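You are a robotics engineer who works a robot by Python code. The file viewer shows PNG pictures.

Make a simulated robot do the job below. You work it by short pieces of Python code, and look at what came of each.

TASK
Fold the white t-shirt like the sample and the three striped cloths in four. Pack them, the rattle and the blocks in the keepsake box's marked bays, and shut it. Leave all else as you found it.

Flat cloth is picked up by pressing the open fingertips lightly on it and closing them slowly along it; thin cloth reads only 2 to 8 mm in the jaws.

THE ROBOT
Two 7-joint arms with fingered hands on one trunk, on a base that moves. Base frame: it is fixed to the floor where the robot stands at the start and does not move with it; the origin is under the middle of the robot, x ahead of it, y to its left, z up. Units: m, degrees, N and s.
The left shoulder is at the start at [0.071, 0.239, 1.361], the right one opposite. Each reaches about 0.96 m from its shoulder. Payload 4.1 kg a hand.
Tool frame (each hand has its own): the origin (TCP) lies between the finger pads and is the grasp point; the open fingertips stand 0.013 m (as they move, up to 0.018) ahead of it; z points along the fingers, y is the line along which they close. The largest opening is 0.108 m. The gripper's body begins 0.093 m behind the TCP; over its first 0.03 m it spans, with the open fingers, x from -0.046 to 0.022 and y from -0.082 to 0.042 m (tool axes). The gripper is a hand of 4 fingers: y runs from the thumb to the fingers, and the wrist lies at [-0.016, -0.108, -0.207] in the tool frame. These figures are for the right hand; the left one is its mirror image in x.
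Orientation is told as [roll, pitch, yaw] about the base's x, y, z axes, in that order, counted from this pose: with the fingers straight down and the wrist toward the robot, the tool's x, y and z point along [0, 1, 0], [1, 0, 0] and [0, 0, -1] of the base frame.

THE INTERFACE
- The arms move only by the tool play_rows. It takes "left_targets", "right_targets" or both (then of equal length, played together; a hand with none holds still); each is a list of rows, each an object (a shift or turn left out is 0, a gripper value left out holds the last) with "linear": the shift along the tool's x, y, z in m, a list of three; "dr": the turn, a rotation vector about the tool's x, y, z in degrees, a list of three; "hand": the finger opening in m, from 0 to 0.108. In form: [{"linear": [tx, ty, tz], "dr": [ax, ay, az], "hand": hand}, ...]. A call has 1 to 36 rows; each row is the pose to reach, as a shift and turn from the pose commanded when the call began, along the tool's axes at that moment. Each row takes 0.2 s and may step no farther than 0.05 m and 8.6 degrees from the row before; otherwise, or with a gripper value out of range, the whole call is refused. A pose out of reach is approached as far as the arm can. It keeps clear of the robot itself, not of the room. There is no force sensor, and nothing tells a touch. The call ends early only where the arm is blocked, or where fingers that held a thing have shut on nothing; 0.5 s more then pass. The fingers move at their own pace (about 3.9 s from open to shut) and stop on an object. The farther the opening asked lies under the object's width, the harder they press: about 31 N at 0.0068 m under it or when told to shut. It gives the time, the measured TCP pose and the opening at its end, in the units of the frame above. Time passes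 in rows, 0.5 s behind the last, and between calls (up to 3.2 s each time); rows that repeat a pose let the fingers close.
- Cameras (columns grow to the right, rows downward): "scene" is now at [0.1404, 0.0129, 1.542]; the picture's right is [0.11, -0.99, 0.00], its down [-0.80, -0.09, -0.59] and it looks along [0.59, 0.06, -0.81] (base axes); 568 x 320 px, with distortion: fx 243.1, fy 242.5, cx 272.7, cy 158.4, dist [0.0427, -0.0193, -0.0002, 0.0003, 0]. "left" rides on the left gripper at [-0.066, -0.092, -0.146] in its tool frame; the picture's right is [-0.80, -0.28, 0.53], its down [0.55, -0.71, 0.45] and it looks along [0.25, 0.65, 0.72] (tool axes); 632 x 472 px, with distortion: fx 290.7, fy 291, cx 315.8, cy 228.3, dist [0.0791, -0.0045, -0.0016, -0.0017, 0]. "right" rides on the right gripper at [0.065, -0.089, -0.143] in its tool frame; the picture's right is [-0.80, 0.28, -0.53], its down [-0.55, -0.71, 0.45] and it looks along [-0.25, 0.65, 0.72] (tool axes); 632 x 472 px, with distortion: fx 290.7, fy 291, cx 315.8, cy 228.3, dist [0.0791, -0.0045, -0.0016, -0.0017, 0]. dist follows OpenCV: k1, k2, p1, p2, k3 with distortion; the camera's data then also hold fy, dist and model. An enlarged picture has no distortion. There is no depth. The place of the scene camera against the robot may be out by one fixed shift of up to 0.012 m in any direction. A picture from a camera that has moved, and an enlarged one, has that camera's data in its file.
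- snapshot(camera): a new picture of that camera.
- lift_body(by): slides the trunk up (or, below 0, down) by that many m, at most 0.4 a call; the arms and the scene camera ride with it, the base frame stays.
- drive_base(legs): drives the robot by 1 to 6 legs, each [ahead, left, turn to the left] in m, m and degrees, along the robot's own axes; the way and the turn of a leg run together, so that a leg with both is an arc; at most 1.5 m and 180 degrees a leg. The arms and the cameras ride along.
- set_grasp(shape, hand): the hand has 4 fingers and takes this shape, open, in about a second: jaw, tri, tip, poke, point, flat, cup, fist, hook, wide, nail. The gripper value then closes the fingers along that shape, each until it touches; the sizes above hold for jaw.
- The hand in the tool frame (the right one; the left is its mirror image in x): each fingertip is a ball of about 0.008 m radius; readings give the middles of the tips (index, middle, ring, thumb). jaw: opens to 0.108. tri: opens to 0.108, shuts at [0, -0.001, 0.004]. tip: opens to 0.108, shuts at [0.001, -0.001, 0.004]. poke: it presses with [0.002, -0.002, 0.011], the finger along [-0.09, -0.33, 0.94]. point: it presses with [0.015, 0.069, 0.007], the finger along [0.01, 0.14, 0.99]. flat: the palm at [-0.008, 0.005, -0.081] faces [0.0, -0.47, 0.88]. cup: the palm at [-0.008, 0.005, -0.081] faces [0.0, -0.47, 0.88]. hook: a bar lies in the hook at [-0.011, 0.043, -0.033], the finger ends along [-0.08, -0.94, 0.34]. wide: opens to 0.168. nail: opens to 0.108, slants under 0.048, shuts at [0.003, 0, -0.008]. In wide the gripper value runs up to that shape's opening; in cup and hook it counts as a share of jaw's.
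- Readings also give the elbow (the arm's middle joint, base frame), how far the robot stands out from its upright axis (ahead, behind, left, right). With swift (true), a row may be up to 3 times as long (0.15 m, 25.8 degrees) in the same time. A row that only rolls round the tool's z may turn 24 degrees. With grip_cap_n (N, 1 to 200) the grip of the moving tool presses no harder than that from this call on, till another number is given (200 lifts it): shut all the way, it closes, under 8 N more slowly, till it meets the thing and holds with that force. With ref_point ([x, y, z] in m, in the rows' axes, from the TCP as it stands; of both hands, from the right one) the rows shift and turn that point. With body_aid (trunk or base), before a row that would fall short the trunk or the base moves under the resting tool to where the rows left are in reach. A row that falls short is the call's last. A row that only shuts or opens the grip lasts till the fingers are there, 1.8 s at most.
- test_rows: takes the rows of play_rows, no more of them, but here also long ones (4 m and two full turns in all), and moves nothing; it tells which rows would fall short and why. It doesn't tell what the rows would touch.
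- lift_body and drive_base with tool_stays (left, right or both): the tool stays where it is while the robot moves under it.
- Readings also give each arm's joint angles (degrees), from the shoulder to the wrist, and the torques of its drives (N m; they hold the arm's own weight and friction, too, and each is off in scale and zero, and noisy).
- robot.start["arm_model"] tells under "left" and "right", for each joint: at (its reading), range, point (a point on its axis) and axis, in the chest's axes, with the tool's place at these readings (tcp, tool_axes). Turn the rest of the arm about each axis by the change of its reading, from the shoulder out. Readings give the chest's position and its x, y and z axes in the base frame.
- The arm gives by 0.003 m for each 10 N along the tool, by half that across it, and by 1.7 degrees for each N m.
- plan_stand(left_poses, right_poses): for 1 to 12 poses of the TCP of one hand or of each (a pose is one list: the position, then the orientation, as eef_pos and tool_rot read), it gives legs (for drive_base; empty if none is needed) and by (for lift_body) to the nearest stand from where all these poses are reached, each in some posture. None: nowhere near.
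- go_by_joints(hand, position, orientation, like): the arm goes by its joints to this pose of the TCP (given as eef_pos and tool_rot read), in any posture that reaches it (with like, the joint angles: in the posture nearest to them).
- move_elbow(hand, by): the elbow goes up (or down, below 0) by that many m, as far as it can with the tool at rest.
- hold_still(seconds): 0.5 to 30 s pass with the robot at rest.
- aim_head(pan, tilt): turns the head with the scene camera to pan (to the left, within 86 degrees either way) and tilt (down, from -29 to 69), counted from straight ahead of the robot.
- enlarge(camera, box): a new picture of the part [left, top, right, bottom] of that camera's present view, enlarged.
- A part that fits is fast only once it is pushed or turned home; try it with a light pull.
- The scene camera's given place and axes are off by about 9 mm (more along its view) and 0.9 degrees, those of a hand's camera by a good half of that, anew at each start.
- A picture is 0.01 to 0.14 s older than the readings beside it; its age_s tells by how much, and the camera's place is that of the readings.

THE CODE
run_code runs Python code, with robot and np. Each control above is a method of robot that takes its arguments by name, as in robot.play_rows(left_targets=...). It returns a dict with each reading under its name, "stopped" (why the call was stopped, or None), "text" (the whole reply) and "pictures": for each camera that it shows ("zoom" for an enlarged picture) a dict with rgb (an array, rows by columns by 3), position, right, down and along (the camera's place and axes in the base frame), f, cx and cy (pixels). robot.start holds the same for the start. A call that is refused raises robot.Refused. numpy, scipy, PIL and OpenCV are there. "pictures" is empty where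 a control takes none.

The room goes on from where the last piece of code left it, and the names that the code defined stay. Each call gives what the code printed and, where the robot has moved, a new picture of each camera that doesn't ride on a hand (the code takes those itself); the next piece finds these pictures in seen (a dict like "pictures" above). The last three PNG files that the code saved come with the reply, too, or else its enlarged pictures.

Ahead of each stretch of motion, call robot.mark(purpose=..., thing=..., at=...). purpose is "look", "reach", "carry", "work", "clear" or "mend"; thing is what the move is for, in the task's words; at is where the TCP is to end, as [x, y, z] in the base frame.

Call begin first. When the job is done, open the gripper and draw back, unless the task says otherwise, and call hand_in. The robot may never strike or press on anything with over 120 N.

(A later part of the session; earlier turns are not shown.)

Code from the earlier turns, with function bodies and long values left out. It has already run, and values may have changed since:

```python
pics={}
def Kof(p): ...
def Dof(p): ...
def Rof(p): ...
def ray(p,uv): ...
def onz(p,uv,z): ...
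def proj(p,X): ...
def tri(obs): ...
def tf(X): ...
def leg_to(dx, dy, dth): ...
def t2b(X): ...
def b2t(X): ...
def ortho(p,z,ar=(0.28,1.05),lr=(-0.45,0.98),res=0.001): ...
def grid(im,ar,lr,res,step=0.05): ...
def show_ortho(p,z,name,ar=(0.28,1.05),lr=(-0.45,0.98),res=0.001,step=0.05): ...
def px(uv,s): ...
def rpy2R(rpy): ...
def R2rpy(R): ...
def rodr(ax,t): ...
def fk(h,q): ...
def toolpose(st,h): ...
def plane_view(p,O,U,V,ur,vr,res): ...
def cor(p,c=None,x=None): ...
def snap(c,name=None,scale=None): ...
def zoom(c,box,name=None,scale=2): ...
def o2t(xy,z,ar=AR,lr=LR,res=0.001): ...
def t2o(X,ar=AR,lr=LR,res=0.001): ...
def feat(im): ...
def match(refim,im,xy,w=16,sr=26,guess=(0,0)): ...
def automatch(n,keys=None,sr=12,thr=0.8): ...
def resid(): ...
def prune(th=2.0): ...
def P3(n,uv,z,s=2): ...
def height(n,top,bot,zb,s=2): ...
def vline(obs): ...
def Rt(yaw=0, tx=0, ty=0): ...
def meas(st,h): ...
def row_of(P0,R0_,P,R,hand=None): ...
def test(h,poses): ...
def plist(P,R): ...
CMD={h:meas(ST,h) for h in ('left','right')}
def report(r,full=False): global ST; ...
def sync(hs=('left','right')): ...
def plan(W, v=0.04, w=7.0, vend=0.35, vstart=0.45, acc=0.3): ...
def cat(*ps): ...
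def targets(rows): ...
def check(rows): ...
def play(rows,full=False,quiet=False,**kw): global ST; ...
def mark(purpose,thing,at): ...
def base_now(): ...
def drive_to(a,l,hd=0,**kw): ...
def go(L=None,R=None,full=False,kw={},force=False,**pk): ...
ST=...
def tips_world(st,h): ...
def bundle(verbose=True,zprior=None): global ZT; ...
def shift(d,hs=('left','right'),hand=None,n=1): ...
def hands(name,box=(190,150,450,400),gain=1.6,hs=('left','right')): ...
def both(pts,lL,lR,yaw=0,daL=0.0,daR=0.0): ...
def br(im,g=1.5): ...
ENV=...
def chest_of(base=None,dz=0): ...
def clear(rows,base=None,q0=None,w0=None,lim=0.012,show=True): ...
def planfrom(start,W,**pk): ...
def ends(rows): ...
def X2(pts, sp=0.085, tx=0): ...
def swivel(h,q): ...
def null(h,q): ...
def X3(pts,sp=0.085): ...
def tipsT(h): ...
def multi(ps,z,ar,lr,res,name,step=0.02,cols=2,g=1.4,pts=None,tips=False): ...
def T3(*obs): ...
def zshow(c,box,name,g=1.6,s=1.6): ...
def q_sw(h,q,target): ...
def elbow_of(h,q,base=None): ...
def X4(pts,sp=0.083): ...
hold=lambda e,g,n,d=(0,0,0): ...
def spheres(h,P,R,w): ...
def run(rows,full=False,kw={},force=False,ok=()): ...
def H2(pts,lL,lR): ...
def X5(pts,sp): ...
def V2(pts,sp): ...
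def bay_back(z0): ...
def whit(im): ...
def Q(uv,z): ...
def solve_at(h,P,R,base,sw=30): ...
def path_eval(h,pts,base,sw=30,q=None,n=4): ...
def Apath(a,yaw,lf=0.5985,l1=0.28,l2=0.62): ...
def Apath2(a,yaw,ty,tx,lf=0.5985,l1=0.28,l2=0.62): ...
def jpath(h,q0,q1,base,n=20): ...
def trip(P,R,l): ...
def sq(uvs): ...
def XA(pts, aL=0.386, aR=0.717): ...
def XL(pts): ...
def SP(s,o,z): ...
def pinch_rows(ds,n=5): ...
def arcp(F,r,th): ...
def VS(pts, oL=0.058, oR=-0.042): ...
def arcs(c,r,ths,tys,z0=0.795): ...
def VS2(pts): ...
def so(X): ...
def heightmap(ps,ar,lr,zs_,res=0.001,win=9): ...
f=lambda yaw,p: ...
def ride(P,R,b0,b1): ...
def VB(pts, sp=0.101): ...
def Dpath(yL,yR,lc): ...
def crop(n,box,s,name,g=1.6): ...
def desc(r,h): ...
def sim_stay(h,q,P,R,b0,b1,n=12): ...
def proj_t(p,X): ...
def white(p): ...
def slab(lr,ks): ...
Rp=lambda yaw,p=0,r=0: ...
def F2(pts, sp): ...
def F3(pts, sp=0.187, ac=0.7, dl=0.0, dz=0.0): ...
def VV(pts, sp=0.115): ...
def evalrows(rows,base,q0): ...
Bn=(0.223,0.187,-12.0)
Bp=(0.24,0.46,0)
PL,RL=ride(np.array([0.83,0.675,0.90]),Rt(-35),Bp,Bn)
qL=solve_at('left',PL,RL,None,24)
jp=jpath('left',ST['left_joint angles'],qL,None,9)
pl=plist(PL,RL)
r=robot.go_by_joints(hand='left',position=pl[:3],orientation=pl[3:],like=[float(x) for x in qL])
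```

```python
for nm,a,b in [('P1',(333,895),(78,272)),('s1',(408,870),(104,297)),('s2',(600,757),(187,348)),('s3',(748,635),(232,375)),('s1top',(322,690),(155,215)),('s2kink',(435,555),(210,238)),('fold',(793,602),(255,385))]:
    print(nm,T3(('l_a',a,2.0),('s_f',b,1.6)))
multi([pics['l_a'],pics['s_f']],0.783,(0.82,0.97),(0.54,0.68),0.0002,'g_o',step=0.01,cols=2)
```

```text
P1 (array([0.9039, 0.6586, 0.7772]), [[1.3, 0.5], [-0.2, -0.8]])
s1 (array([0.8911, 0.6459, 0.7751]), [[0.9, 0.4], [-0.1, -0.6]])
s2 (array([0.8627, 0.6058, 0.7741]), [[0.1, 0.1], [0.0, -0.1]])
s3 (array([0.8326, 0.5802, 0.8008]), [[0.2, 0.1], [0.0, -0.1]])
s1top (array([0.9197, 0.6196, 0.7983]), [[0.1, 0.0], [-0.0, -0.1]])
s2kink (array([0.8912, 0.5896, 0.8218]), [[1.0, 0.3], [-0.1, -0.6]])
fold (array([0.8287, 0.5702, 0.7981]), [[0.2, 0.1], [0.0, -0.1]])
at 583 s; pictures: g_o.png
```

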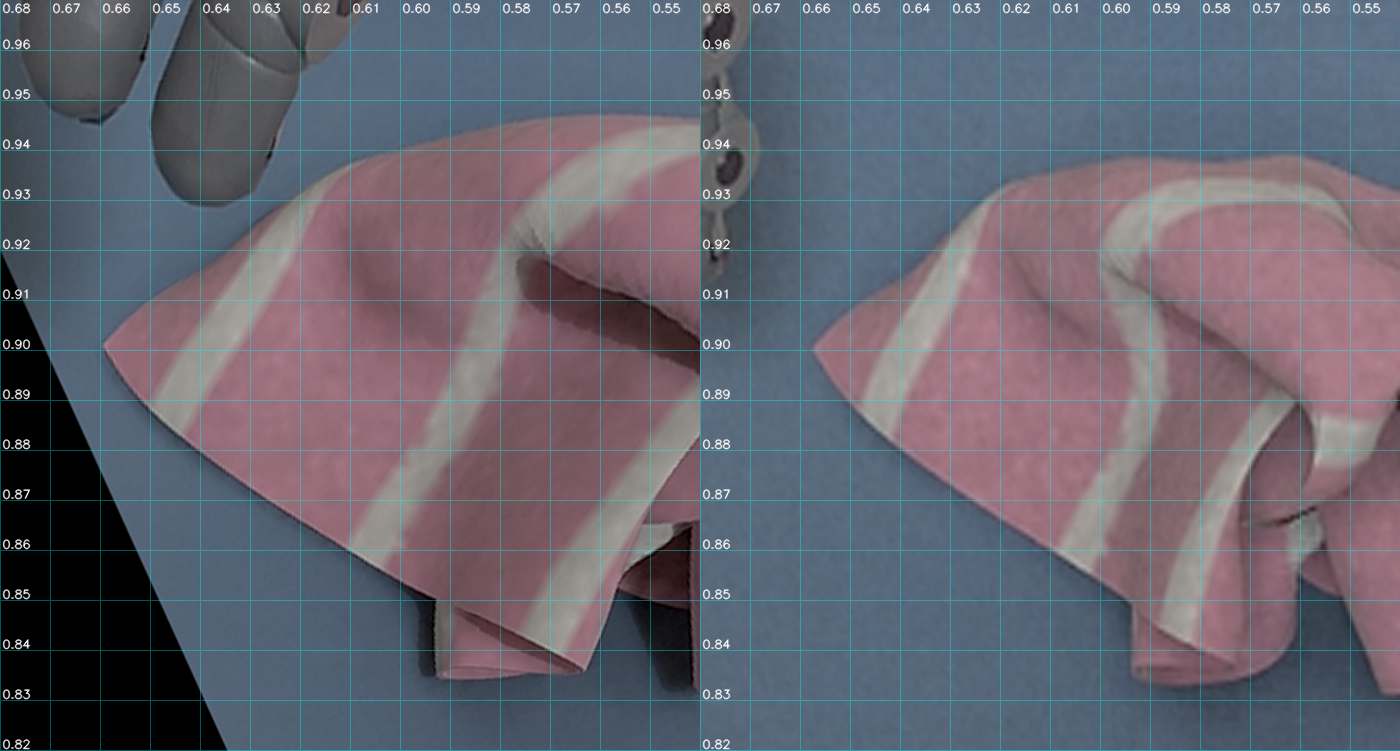

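```python
import inspect
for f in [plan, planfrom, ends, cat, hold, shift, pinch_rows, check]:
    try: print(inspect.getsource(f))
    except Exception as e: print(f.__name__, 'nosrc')
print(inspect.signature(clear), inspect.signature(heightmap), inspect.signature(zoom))
s=snap('scene','pk_s',2.2); l=snap('left','pk_l',1.6); r=snap('right','pk_r',1.6)
```

```text
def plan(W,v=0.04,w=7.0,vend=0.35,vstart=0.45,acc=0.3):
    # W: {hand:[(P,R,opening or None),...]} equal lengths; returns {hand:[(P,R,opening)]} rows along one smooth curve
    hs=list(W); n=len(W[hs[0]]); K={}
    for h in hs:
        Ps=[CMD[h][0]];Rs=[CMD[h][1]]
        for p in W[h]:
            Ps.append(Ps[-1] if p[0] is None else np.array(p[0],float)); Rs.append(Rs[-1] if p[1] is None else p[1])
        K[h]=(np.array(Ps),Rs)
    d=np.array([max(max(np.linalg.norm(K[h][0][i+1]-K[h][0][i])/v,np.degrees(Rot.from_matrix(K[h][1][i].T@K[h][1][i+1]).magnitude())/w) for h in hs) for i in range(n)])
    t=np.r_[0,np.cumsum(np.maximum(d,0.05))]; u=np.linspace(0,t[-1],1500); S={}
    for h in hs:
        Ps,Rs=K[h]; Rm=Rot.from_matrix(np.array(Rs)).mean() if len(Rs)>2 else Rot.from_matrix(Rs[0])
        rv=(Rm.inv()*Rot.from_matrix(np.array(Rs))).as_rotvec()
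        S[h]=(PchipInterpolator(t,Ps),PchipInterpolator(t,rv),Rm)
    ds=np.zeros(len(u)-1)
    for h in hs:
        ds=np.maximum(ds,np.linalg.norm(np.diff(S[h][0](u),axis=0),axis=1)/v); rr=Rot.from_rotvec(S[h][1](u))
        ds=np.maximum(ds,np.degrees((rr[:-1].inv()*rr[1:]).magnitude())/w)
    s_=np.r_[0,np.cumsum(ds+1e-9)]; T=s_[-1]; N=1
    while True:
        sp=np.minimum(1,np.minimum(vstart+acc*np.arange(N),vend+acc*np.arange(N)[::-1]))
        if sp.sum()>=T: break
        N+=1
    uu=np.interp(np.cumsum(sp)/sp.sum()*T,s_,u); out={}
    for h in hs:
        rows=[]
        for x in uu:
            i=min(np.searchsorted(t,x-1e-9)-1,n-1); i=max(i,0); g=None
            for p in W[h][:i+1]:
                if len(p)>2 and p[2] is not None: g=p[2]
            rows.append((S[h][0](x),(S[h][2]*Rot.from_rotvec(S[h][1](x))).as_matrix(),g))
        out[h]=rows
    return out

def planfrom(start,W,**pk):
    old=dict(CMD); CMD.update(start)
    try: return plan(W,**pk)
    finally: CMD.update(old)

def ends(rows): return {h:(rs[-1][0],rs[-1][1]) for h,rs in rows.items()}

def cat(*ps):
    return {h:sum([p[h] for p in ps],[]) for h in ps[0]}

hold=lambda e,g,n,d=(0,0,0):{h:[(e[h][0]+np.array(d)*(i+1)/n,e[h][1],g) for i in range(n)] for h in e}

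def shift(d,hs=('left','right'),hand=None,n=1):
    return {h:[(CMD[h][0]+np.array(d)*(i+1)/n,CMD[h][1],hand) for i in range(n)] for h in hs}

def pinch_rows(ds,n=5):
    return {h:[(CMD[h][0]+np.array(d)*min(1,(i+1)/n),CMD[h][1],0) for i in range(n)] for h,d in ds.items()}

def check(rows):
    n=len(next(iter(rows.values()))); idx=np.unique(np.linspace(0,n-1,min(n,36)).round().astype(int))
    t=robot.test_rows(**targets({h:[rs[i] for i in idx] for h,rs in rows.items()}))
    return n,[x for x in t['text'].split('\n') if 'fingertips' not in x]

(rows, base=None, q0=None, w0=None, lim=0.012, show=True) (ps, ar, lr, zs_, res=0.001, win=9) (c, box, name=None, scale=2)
at 583 s; pictures: pk_s.png, pk_l.png, pk_r.png
```

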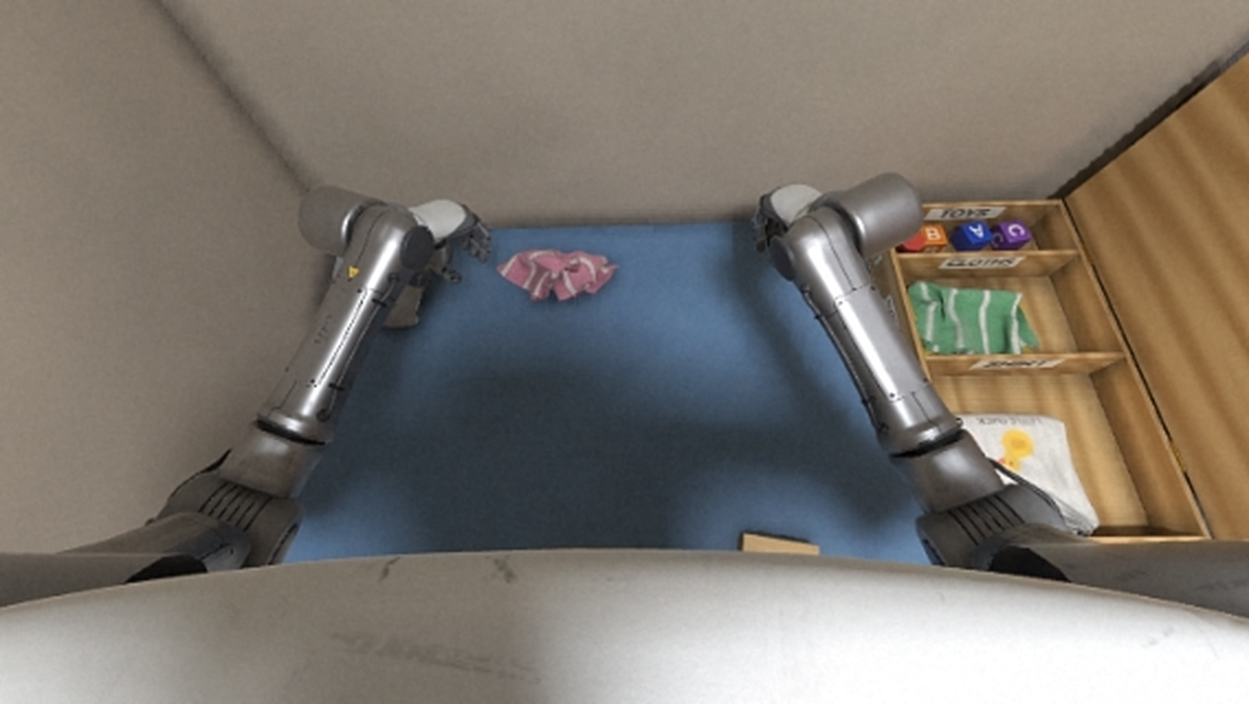

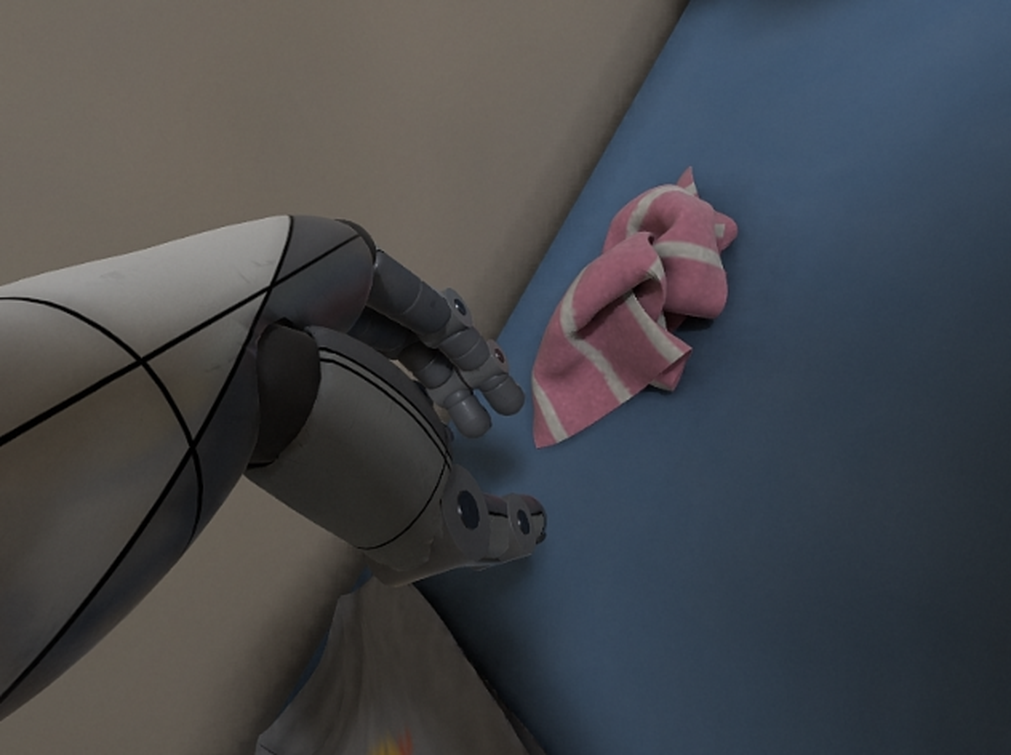

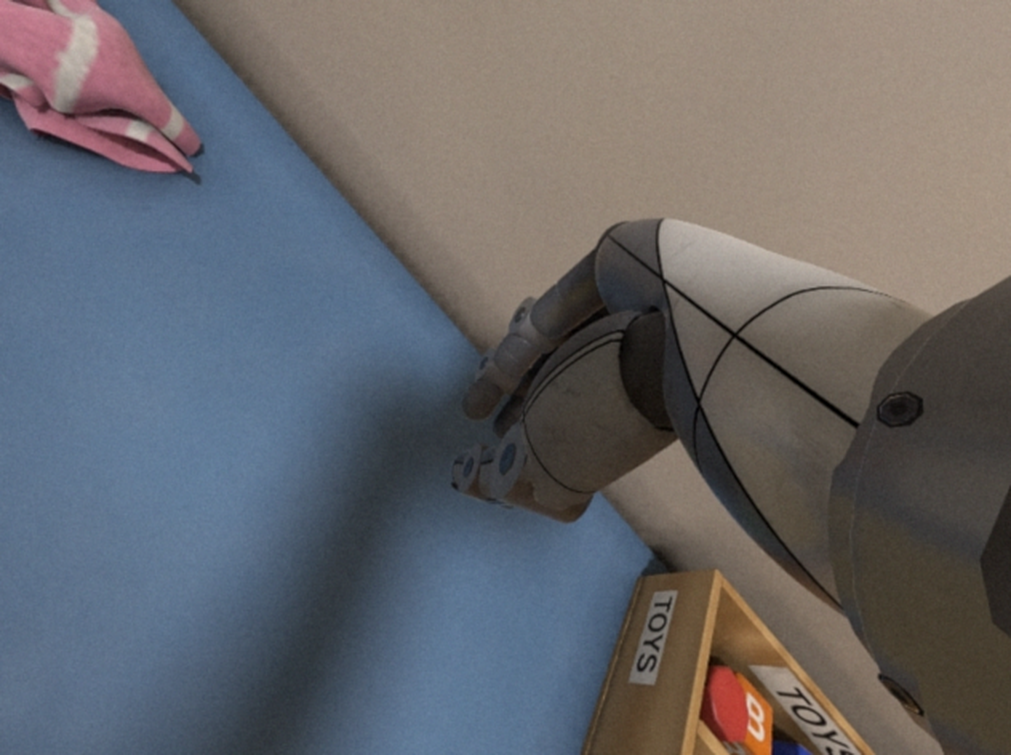

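```python
zl=zshow('left',(305,90,485,300),'pz_l',1.6,2.0)
zr=zshow('right',(0,0,150,130),'pz_r',1.4,2.0)
zs=zshow('scene',(215,100,295,150),'pz_s',1.3,2.0)
print(zl['rgb'].shape,zr['rgb'].shape,zs['rgb'].shape)
```

```text
(472, 632, 3) (472, 632, 3) (319, 568, 3)
at 583 s; pictures: pz_l.png, pz_r.png, pz_s.png
```

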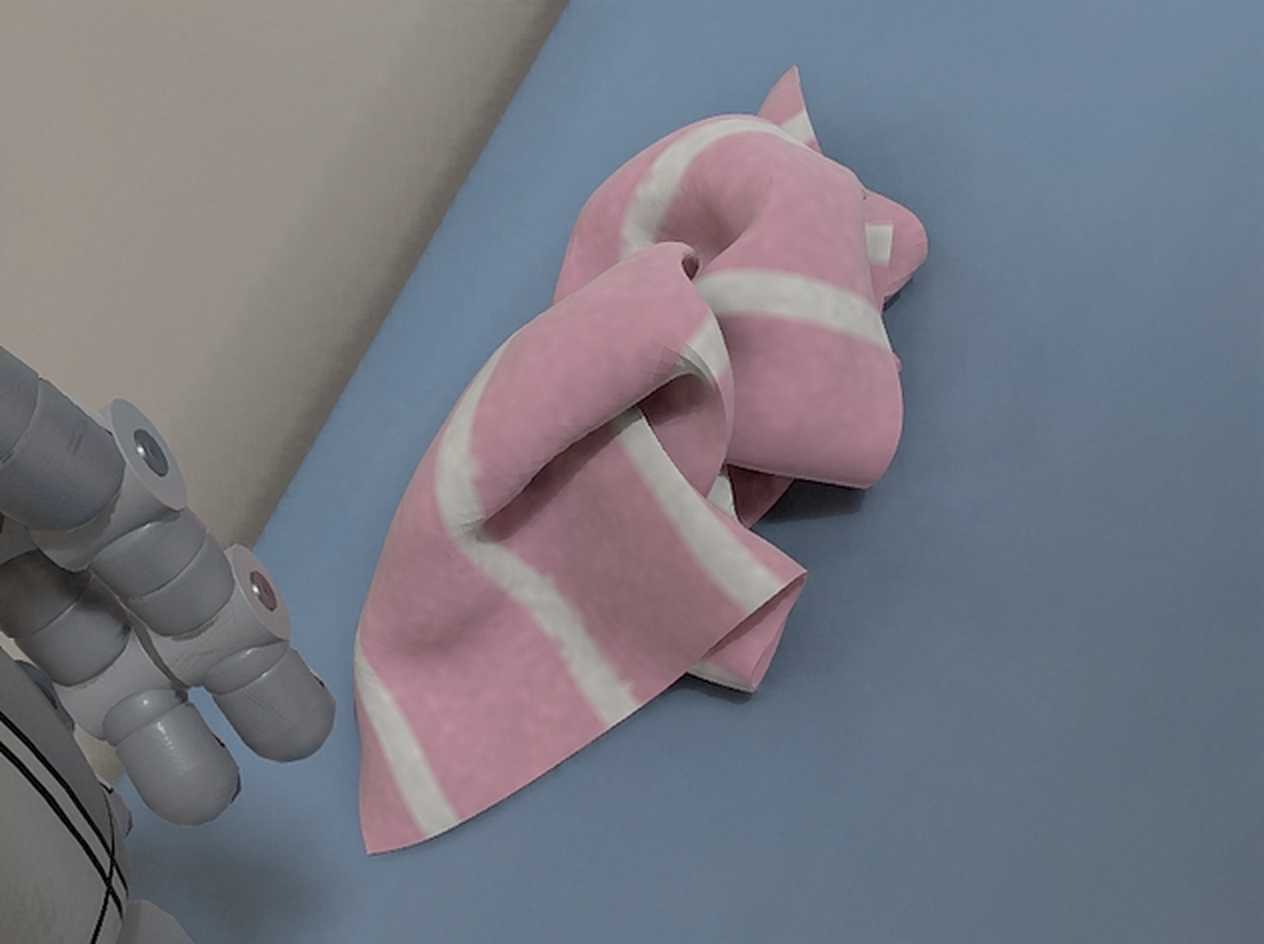

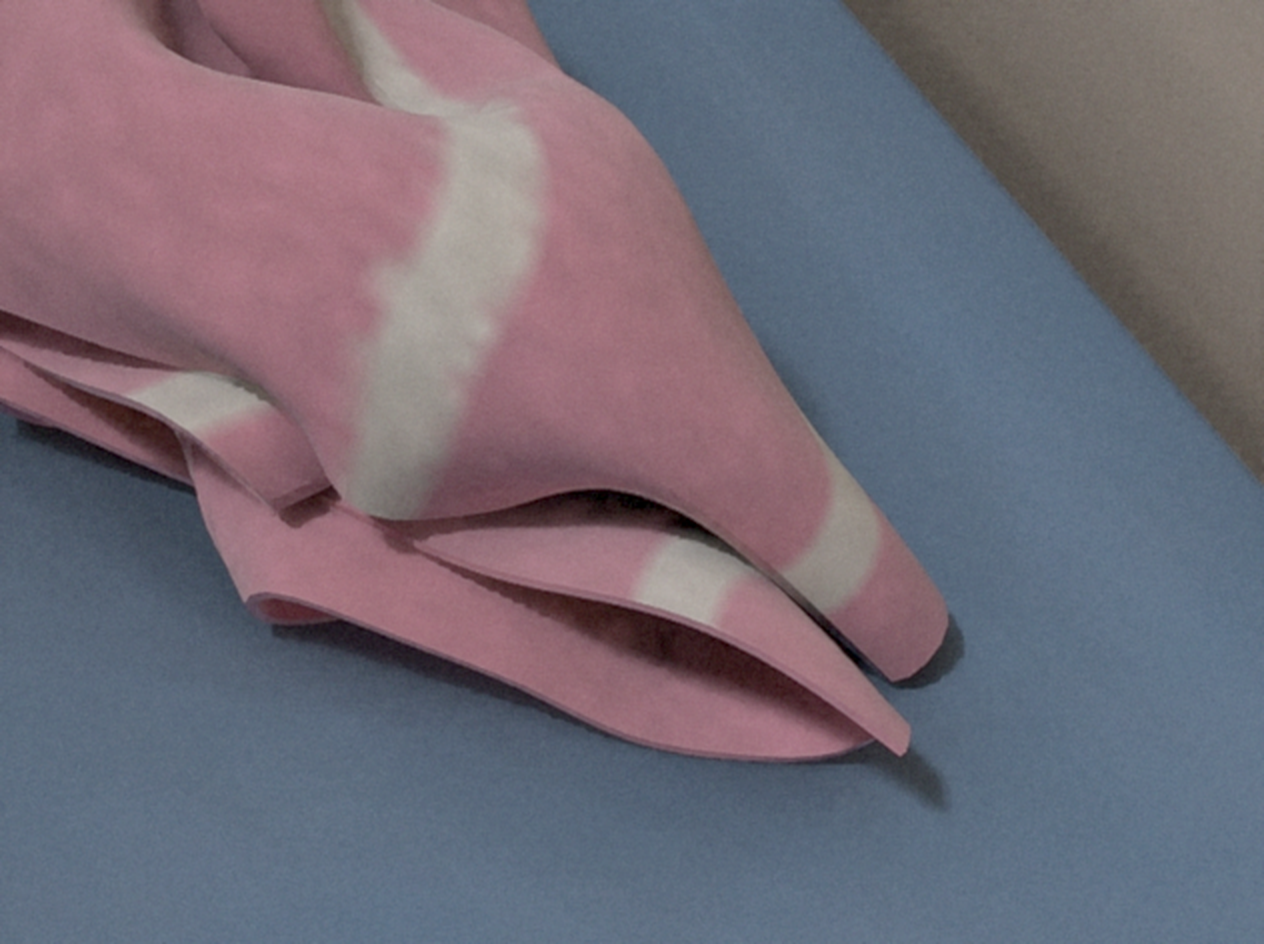

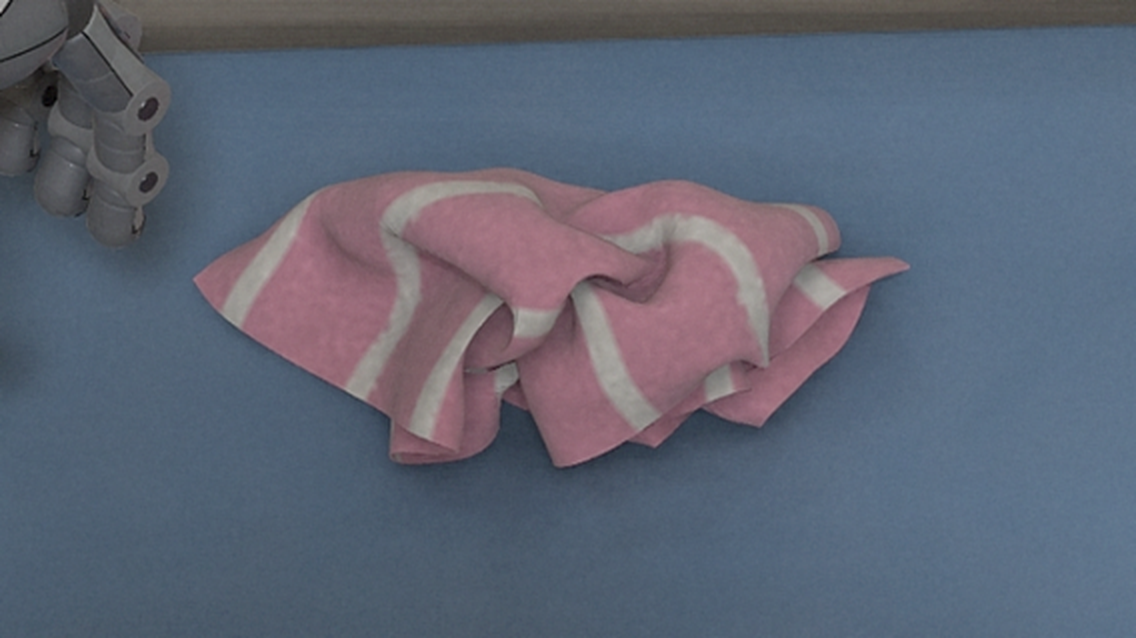

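```python
for uv in [(368,853),(440,832),(620,715),(355,660),(805,572),(750,690)]:
    print(uv,np.round(P3('pz_l',uv,0.782),4))
print(T3(('pz_l',(368,853),2),('pz_s',(194,279),2)))
print(T3(('pz_l',(440,832),2),('pz_s',(233,321),2)))
print(T3(('pz_l',(620,715),2),('pz_s',(357,394),2)))
print(T3(('pz_l',(765,597),2),('pz_s',(420,434),2)))
print(T3(('pz_l',(355,660),2),('pz_s',(310,198),2)))
print(T3(('pz_l',(795,68),2),('pz_s',(908,267),2),('pz_r',(905,750),2)))
u=np.array([0.857-0.901,0.606-0.659]); u/=np.linalg.norm(u); print(u,np.degrees(np.arctan2(-u[1],-u[0])))
P1=P3('pz_l',(368,853),0.782)[:2]; S2=P3('pz_l',(620,715),0.782)[:2]; u=(S2-P1)/np.linalg.norm(S2-P1); n_=np.array([-u[1],u[0]]); print(u,n_)
yawP=np.degrees(np.arctan2(-u[1],-u[0])); print(yawP)
C=P1+u*0.034+n_*0.018; R=Rt(yawP)
def tp(P,R,w,h='left'):
    s=-1 if h=='left' else 1; y=w/2+0.008
    return [np.array(P)+R@np.array(v) for v in [(s*0.009,y,0.004),(s*-0.01,y,0.004),(s*-0.028,y,0),(s*-0.002,-y,0.003)]]
multi([pics['pz_l'],pics['pz_s']],0.783,(0.80,0.96),(0.54,0.70),0.00025,'pm',0.01,pts=tp([*C,0.79],R,0.033))
print(C)
```

```text
(368, 853) [0.9017 0.6593 0.782 ]
(440, 832) [0.8869 0.6475 0.782 ]
(620, 715) [0.86   0.6068 0.782 ]
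(355, 660) [0.9339 0.6169 0.782 ]
(805, 572) [0.8367 0.563  0.782 ]
(750, 690) [0.8359 0.5921 0.782 ]
(array([0.9049, 0.6589, 0.7765]), [[1.0, 0.4], [-0.2, -0.8]])
(array([0.8919, 0.6465, 0.7728]), [[1.5, 0.8], [-0.1, -1.3]])
(array([0.8623, 0.6055, 0.7765]), [[1.3, 0.8], [0.1, -1.1]])
(array([0.8303, 0.5808, 0.8061]), [[1.0, 0.7], [0.1, -0.8]])
(array([0.9208, 0.6201, 0.7965]), [[1.7, 0.4], [-0.4, -1.4]])
(array([0.8908, 0.4368, 0.7966]), [[1.2, -0.7], [-1.5, -1.3], [0.3, 2.8]])
[-0.6388 -0.7694] 50.300926516525685
[-0.6219 -0.7831] [ 0.7831 -0.6219]
51.54823981654575
[0.8946 0.6215]
at 583 s; pictures: pm.png
```

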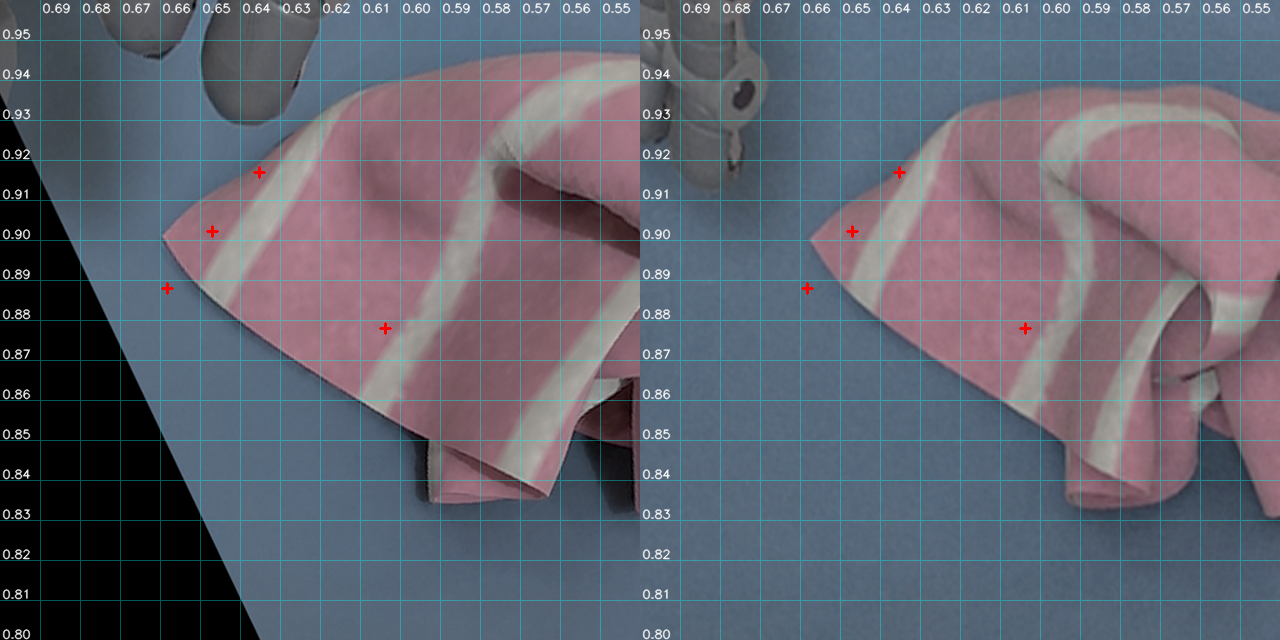

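```python
C=P1+u*0.0365+n_*0.017; RL=Rt(51.5); print(C)
W={'left':[((0.872,0.636,0.868),Rt(28),0.031),((C[0],C[1],0.822),RL,0.031),((C[0],C[1],0.7904),RL,0.031)]}
rowsA=plan(W,v=0.035,w=8,vend=0.15)
print(check(rowsA)); info=clear(rowsA,lim=0.03)
W2={'left':[((C[0]-0.008,C[1],0.86),Rt(48),None),((0.85,0.60,1.0),Rp(30,8),None),((0.82,0.56,1.13),Rp(5,20),None),((0.81,0.54,1.225),Rp(-10,30),None)]}
rowsB=planfrom(ends(rowsA),W2,v=0.04)
rr=cat(rowsA,rowsB); print(check(rr)); clear(rr,lim=0.03)
print(ST['left_joint angles'],ST['right_joint angles'])
print([ (j['range']) for j in robot.start['arm_model']['left']['joints']] if 'joints' in robot.start['arm_model']['left'] else robot.start['arm_model']['left'])
```

```text
[0.8923 0.6201]
(15, ['every row is in reach'])
left ik worst [ 0.     0.006 14.   ] q end [ 26. -12.  -3.  44. -48. -62.  87.] elbow end [0.5 0.6 1.1] l range [0.6 0.8]
close: {('left', 'table'): (0.014, 14, 13), ('left', 'pink'): (-0.012, 13, 13)}
(29, ['every row is in reach'])
left ik worst [ 0.     0.006 14.   ] q end [ 15. -10. -27. 132. -25. -85.   6.] elbow end [0.44 0.61 1.07] l range [0.57 0.8 ]
close: {('left', 'table'): (0.014, 14, 13), ('left', 'pink'): (-0.012, 13, 13)}
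[10.4, 19.4, -18.3, 99.6, 29.8, -65.8, -12.2] [7.7, 18.6, -18.5, 103.7, 12.9, -67.7, 7.4]
{'at': [2.11, 69.07, 21.94, 134.81, 67.22, -92.0, 34.81], 'range': [[-66.0, 170.0], [-23.0, 147.0], [-147.0, 147.0], [2.0, 144.0], [-164.0, 164.0], [-115.0, 115.0], [-172.0, 172.0]], 'point': [[0.0678, 0.1626, 0.0008], [0.0686, 0.2362, 0.001], [0.0712, 0.3436, -0.0398], [0.1064, 0.5979, -0.1227], [0.1941, 0.5612, -0.067], [0.3659, 0.4863, 0.0727], [0.3991, 0.4864, 0.0289]], 'axis': [[0.0005, -0.9547, -0.2977], [0.9993, -0.0109, 0.0368], [-0.0233, -0.9347, 0.3546], [0.4016, -0.3336, -0.8529], [-0.6331, 0.5718, -0.5217], [-0.4547, -0.8202, -0.3472], [-0.604, -0.0025, 0.797]], 'slides': [False, False, False, False, False, False, False], 'tcp': [0.4747, 0.4707, -0.134], 'tool_axes': [[-0.0003, 1.0, 0.0029], [1.0, 0.0003, 0.0028], [0.0028, 0.0029, -1.0]]}
at 583 s; pictures: scene
```

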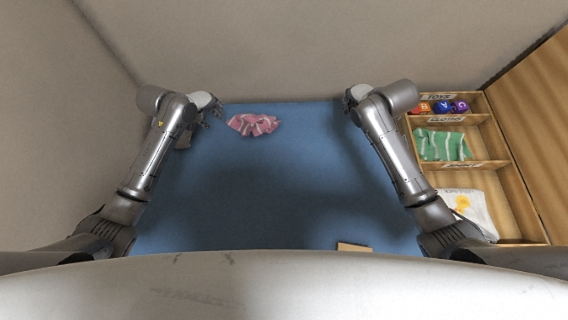

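```python
mark('reach','pink striped cloth (free corner)',(C[0],C[1],0.7904))
W={'left':[((0.872,0.636,0.868),Rt(28),0.031),((C[0],C[1],0.826),RL,0.031),((C[0],C[1],0.812),RL,0.031)]}
run(plan(W,v=0.035,w=8,vend=0.25),ok=('pink',))
zl=zshow('left',(230,150,450,360),'pz_l',1.6,1.8)
zs=zshow('scene',(205,95,295,150),'pz_s',1.3,1.8)
print(tipsT('left'))
multi([pics['pz_l'],pics['pz_s']],0.783,(0.80,0.96),(0.54,0.70),0.00025,'pm',0.01,tips=True)
```

```text
close {('left', 'pink'): (-0.008, 12, 0)}
L [0.8921 0.6189 0.812 ] err mm [-0.2 -1.2  0. ] deg [-0.3  0.  -0. ] w 0.031 elbow [0.51 0.68 1.09]
R [0.8291 0.2121 0.9194] err mm [-0.3 -1.7 -0.4] deg [0.  0.1 0.1] w 0.013 elbow [0.4  0.11 1.07]
base [0.241 0.463] -0.1 chest z 1.4269 out [0.7, 0.29, 0.31, 0.42] t 585.9
[[0.9131 0.6314 0.8082]
 [0.8991 0.6442 0.8091]
 [0.8864 0.655  0.8118]
 [0.8756 0.6007 0.8094]]
at 586 s; pictures: scene, pz_l.png, pz_s.png, pm.png
```

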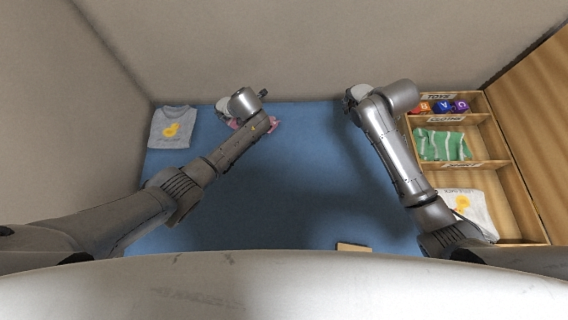

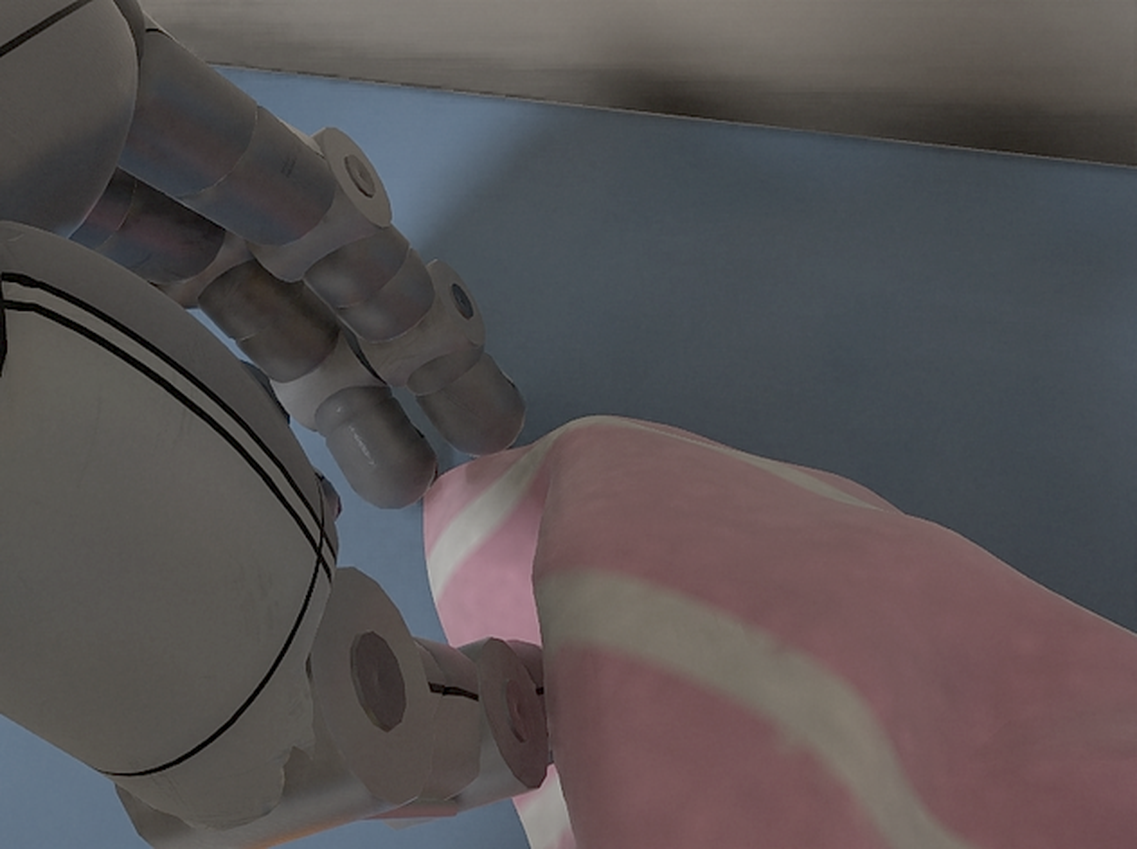

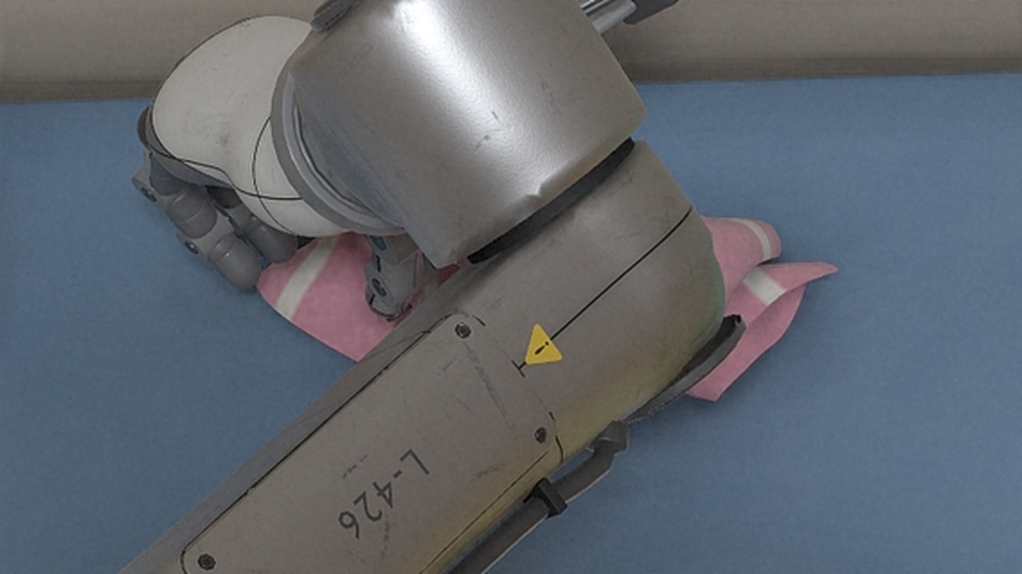

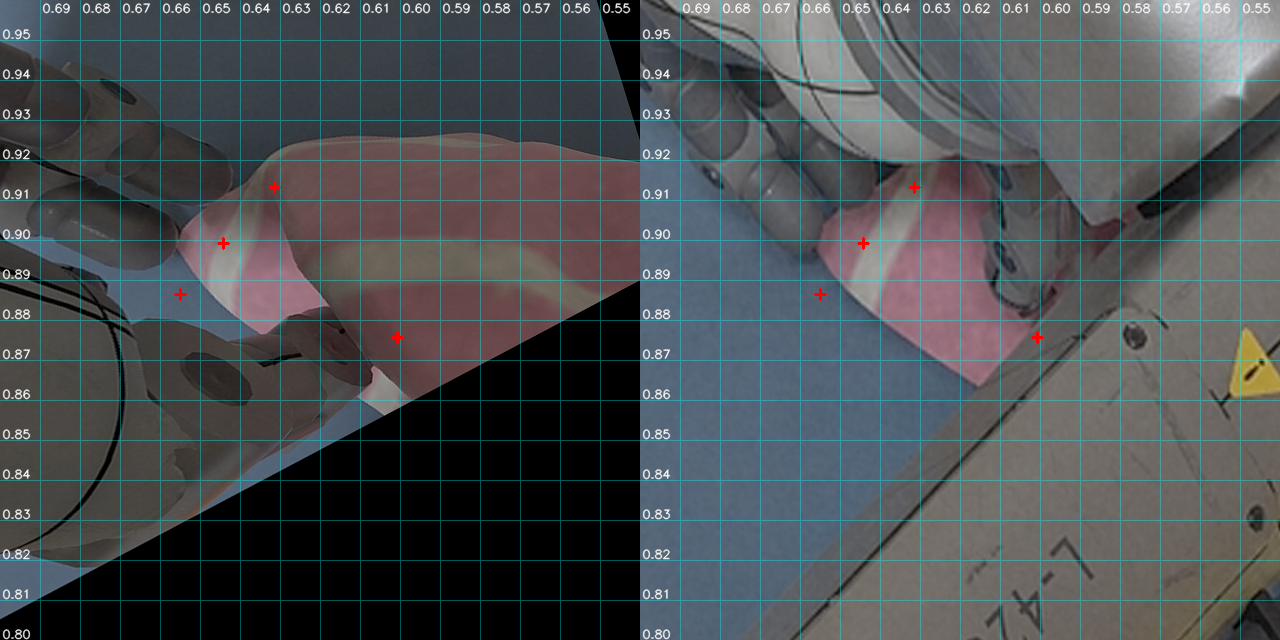

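```python
C2=C+np.array([0.001,0.002])
run(plan({'left':[((C2[0],C2[1],0.7904),RL,0.031)]},v=0.012,vend=0.3,vstart=0.8),ok=('pink',))
r=play(shift((0,0,0),('left',),hand=0,n=1),full=True)
zl=zshow('left',(230,150,450,360),'pz_l',1.6,1.8)
zs=zshow('scene',(205,95,295,150),'pz_s',1.3,1.8)
```

```text
close {('left', 'pink'): (-0.012, 0, 13)}
L [0.8939 0.62   0.7932] err mm [ 0.7 -2.1  2.8] deg [-0.3 -0.1  0.1] w 0.0312 elbow [0.51 0.67 1.1 ]
R [0.8288 0.2118 0.9195] err mm [-0.6 -2.  -0.3] deg [-0.1  0.1  0.1] w 0.013 elbow [0.4  0.11 1.07]
base [0.241 0.463] -0.1 chest z 1.427 out [0.7, 0.29, 0.31, 0.42] t 587.1
L [0.8948 0.6195 0.7948] err mm [ 1.5 -2.6  4.4] deg [-0.4 -0.2  0.1] w 0.0 elbow [0.52 0.67 1.1 ]
   q [27.8, 1.3, -35.6, 49.9, -20.9, -72.3, 98.6] tau [11.81, -1.56, 0.42, 4.88, -0.12, -0.05, 0.01] 
   tips [[-0.011, 0.0056, 0.0047], [0.0085, 0.0062, 0.0039], [0.0269, -0.0003, 0.0003], [-0.0014, -0.0056, 0.0047]]
R [0.8288 0.2118 0.9195] err mm [-0.5 -2.1 -0.3] deg [-0.1  0.1  0.1] w 0.013 elbow [0.4  0.11 1.07]
   q [7.7, 18.6, -18.5, 103.7, 12.9, -67.8, 7.4] tau [13.76, 4.29, 3.34, 8.08, -1.11, 0.84, 0.01] 
   tips [[0.0079, 0.0137, 0.0046], [-0.0089, 0.0139, 0.0033], [-0.0269, 0.0153, 0.0008], [-0.0008, -0.0145, 0.0024]]
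base [0.241 0.463] -0.1 chest z 1.427 out [0.7, 0.29, 0.31, 0.42] t 589.6
at 590 s; pictures: scene, pz_l.png, pz_s.png
```

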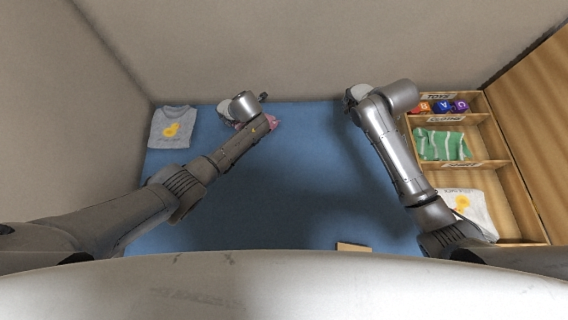

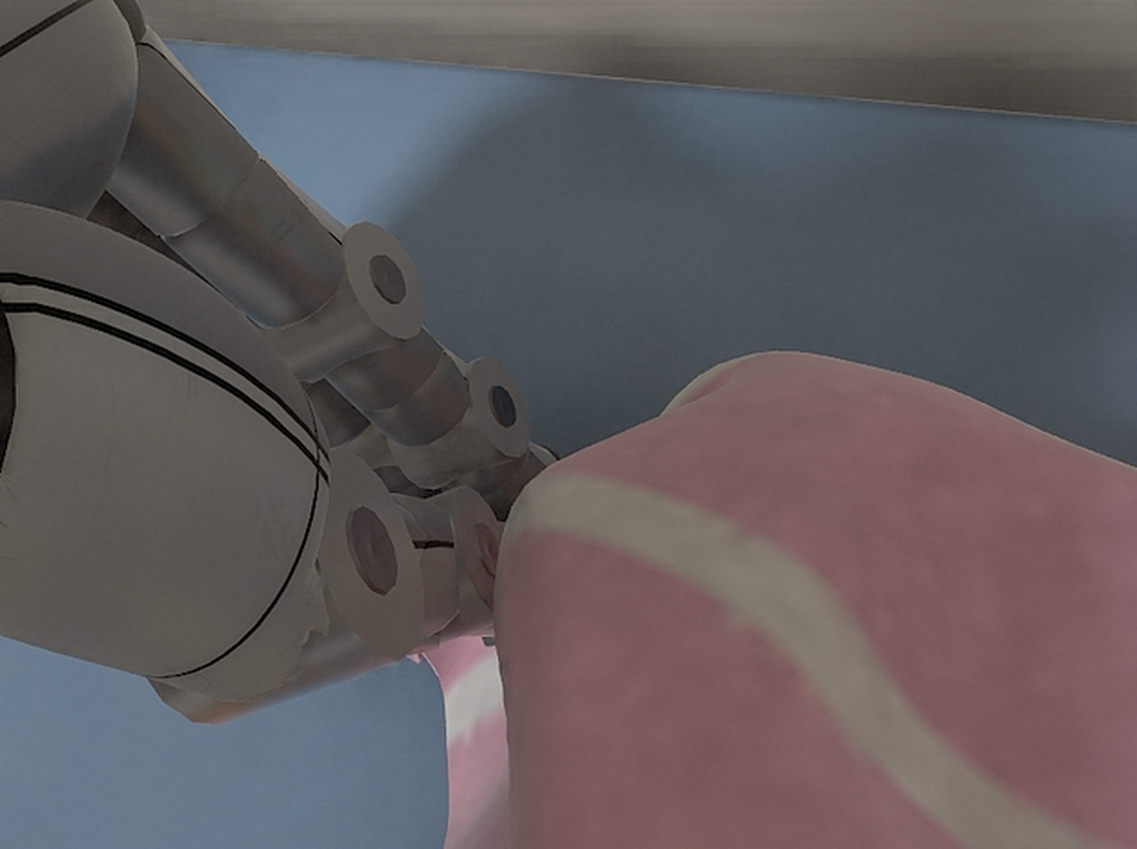

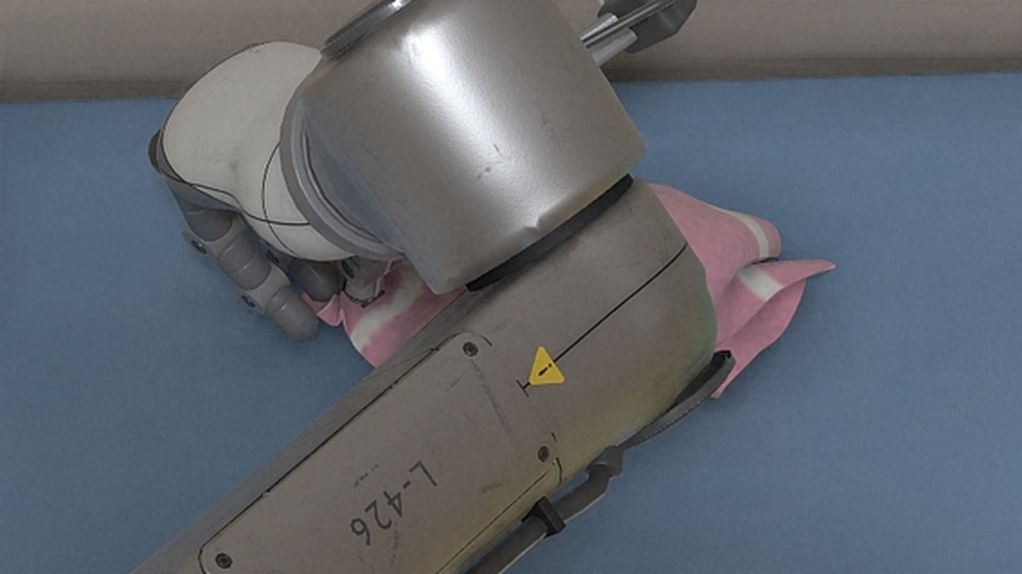

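```python
ENV.pop('pink',None)
W={'left':[((C2[0]-0.006,C2[1]-0.004,0.85),Rt(48),0),((0.855,0.585,0.97),Rt(20,0,5),0),((0.82,0.53,1.09),Rt(-20,0,15),0),((0.80,0.48,1.19),Rt(-55,0,25),0)]}
rows=plan(W,v=0.035,w=7,vend=0.2); print(check(rows)); clear(rows,lim=0.03)
```

```text
(20, ['every row is in reach'])
left ik worst [ 0.    0.02 19.  ] q end [ 32.  39. -40. 131.  39. -57.  20.] elbow end [0.54 0.9  1.18] l range [0.68 0.9 ]
close: {('left', 'leftwall'): (-0.02, 19, 25)}
at 590 s; pictures: scene
```

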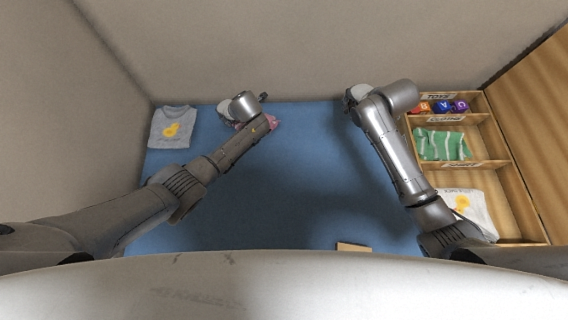

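```python
for (a,l,yw,ty) in [(0.80,0.48,-20,25),(0.80,0.44,-30,30),(0.82,0.42,-40,30),(0.82,0.45,-30,40)]:
    W={'left':[((C2[0]-0.006,C2[1]-0.004,0.85),Rt(48),0),((0.86,0.575,0.97),Rt(28,0,ty*0.25),0),((0.83,(0.575+l)/2,1.09),Rt((28+yw)/2,0,ty*0.65),0),((a,l,1.19),Rt(yw,0,ty),0)]}
    rows=plan(W,v=0.035,w=7,vend=0.2); print((a,l,yw,ty),check(rows)); clear(rows,lim=0.08)
```

```text
(0.8, 0.48, -20, 25) (16, ['every row is in reach'])
left ik worst [ 0.     0.007 15.   ] q end [ 27.  19. -46. 132.  -6. -85.  42.] elbow end [0.52 0.79 1.11] l range [0.68 0.79]
close: {('left', 'table'): (0.029, 0, 13), ('left', 'backwall'): (0.063, 0, 6)}
(0.8, 0.44, -30, 30) (17, ['every row is in reach'])
left ik worst [ 0.     0.005 16.   ] q end [ 28.  22. -50. 130.  -4. -72.  42.] elbow end [0.52 0.8  1.12] l range [0.68 0.8 ]
close: {('left', 'table'): (0.03, 0, 13), ('left', 'backwall'): (0.063, 0, 6), ('left', 'leftwall'): (0.076, 16, 25)}
(0.82, 0.42, -40, 30) (18, ['every row is in reach'])
left ik worst [ 0.     0.012 17.   ] q end [ 32.  26. -48. 126.   9. -63.  37.] elbow end [0.55 0.82 1.14] l range [0.68 0.82]
close: {('left', 'table'): (0.03, 0, 13), ('left', 'backwall'): (0.063, 0, 6), ('left', 'leftwall'): (0.059, 17, 25)}
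(0.82, 0.45, -30, 40) (18, ['every row is in reach'])
left ik worst [ 0.     0.005 17.   ] q end [ 26.  28. -52. 126. -14. -56.  52.] elbow end [0.51 0.84 1.13] l range [0.68 0.84]
close: {('left', 'table'): (0.029, 0, 13), ('left', 'backwall'): (0.063, 0, 6), ('left', 'leftwall'): (0.037, 17, 25)}
at 590 s; pictures: scene
```

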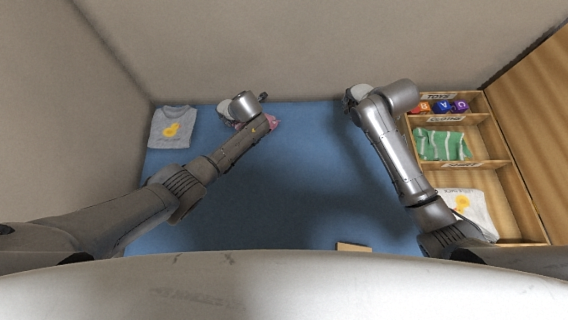

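```python
a,l,yw,ty=0.81,0.43,-35,30
W={'left':[((C2[0]-0.006,C2[1]-0.004,0.85),Rt(48),0),((0.86,0.575,0.97),Rt(28,0,ty*0.25),0),((0.83,(0.575+l)/2,1.09),Rt((28+yw)/2,0,ty*0.65),0),((a,l,1.19),Rt(yw,0,ty),0)]}
rows=plan(W,v=0.033,w=7,vend=0.2)
mark('work','pink striped cloth (lift to open it)',(a,l,1.19))
run(rows,True)
s=snap('scene','pk_s',2.2); l_=snap('left','pk_l',1.6); r=snap('right','pk_r',1.6)
```

```text
close {}
L [0.81   0.4278 1.1897] err mm [-0.  -2.2 -0.3] deg [-0.1  0.3  0.1] w 0.0016 elbow [0.55 0.83 1.15]
   q [33.8, 27.8, -54.1, 128.4, 0.3, -66.8, 47.3] tau [15.08, 2.48, 6.11, 6.39, -1.4, 0.71, 0.17] 
   tips [[-0.0115, 0.007, 0.0048], [0.0095, 0.0011, 0.0019], [0.0282, 0.0042, 0.0001], [-0.0023, -0.0019, -0.0008]]
R [0.8292 0.2123 0.9195] err mm [-0.2 -1.5 -0.3] deg [0.  0.1 0.1] w 0.013 elbow [0.4  0.11 1.07]
   q [7.7, 18.6, -18.5, 103.7, 12.8, -67.7, 7.3] tau [12.94, 4.43, 3.26, 8.16, -1.13, 0.83, -0.04] 
   tips [[0.0079, 0.0137, 0.0046], [-0.0089, 0.0139, 0.0033], [-0.0269, 0.0153, 0.0008], [-0.0008, -0.0145, 0.0024]]
base [0.241 0.463] -0.1 chest z 1.4281 out [0.65, 0.29, 0.45, 0.42] t 593.8
at 594 s; pictures: scene, pk_s.png, pk_l.png, pk_r.png
```

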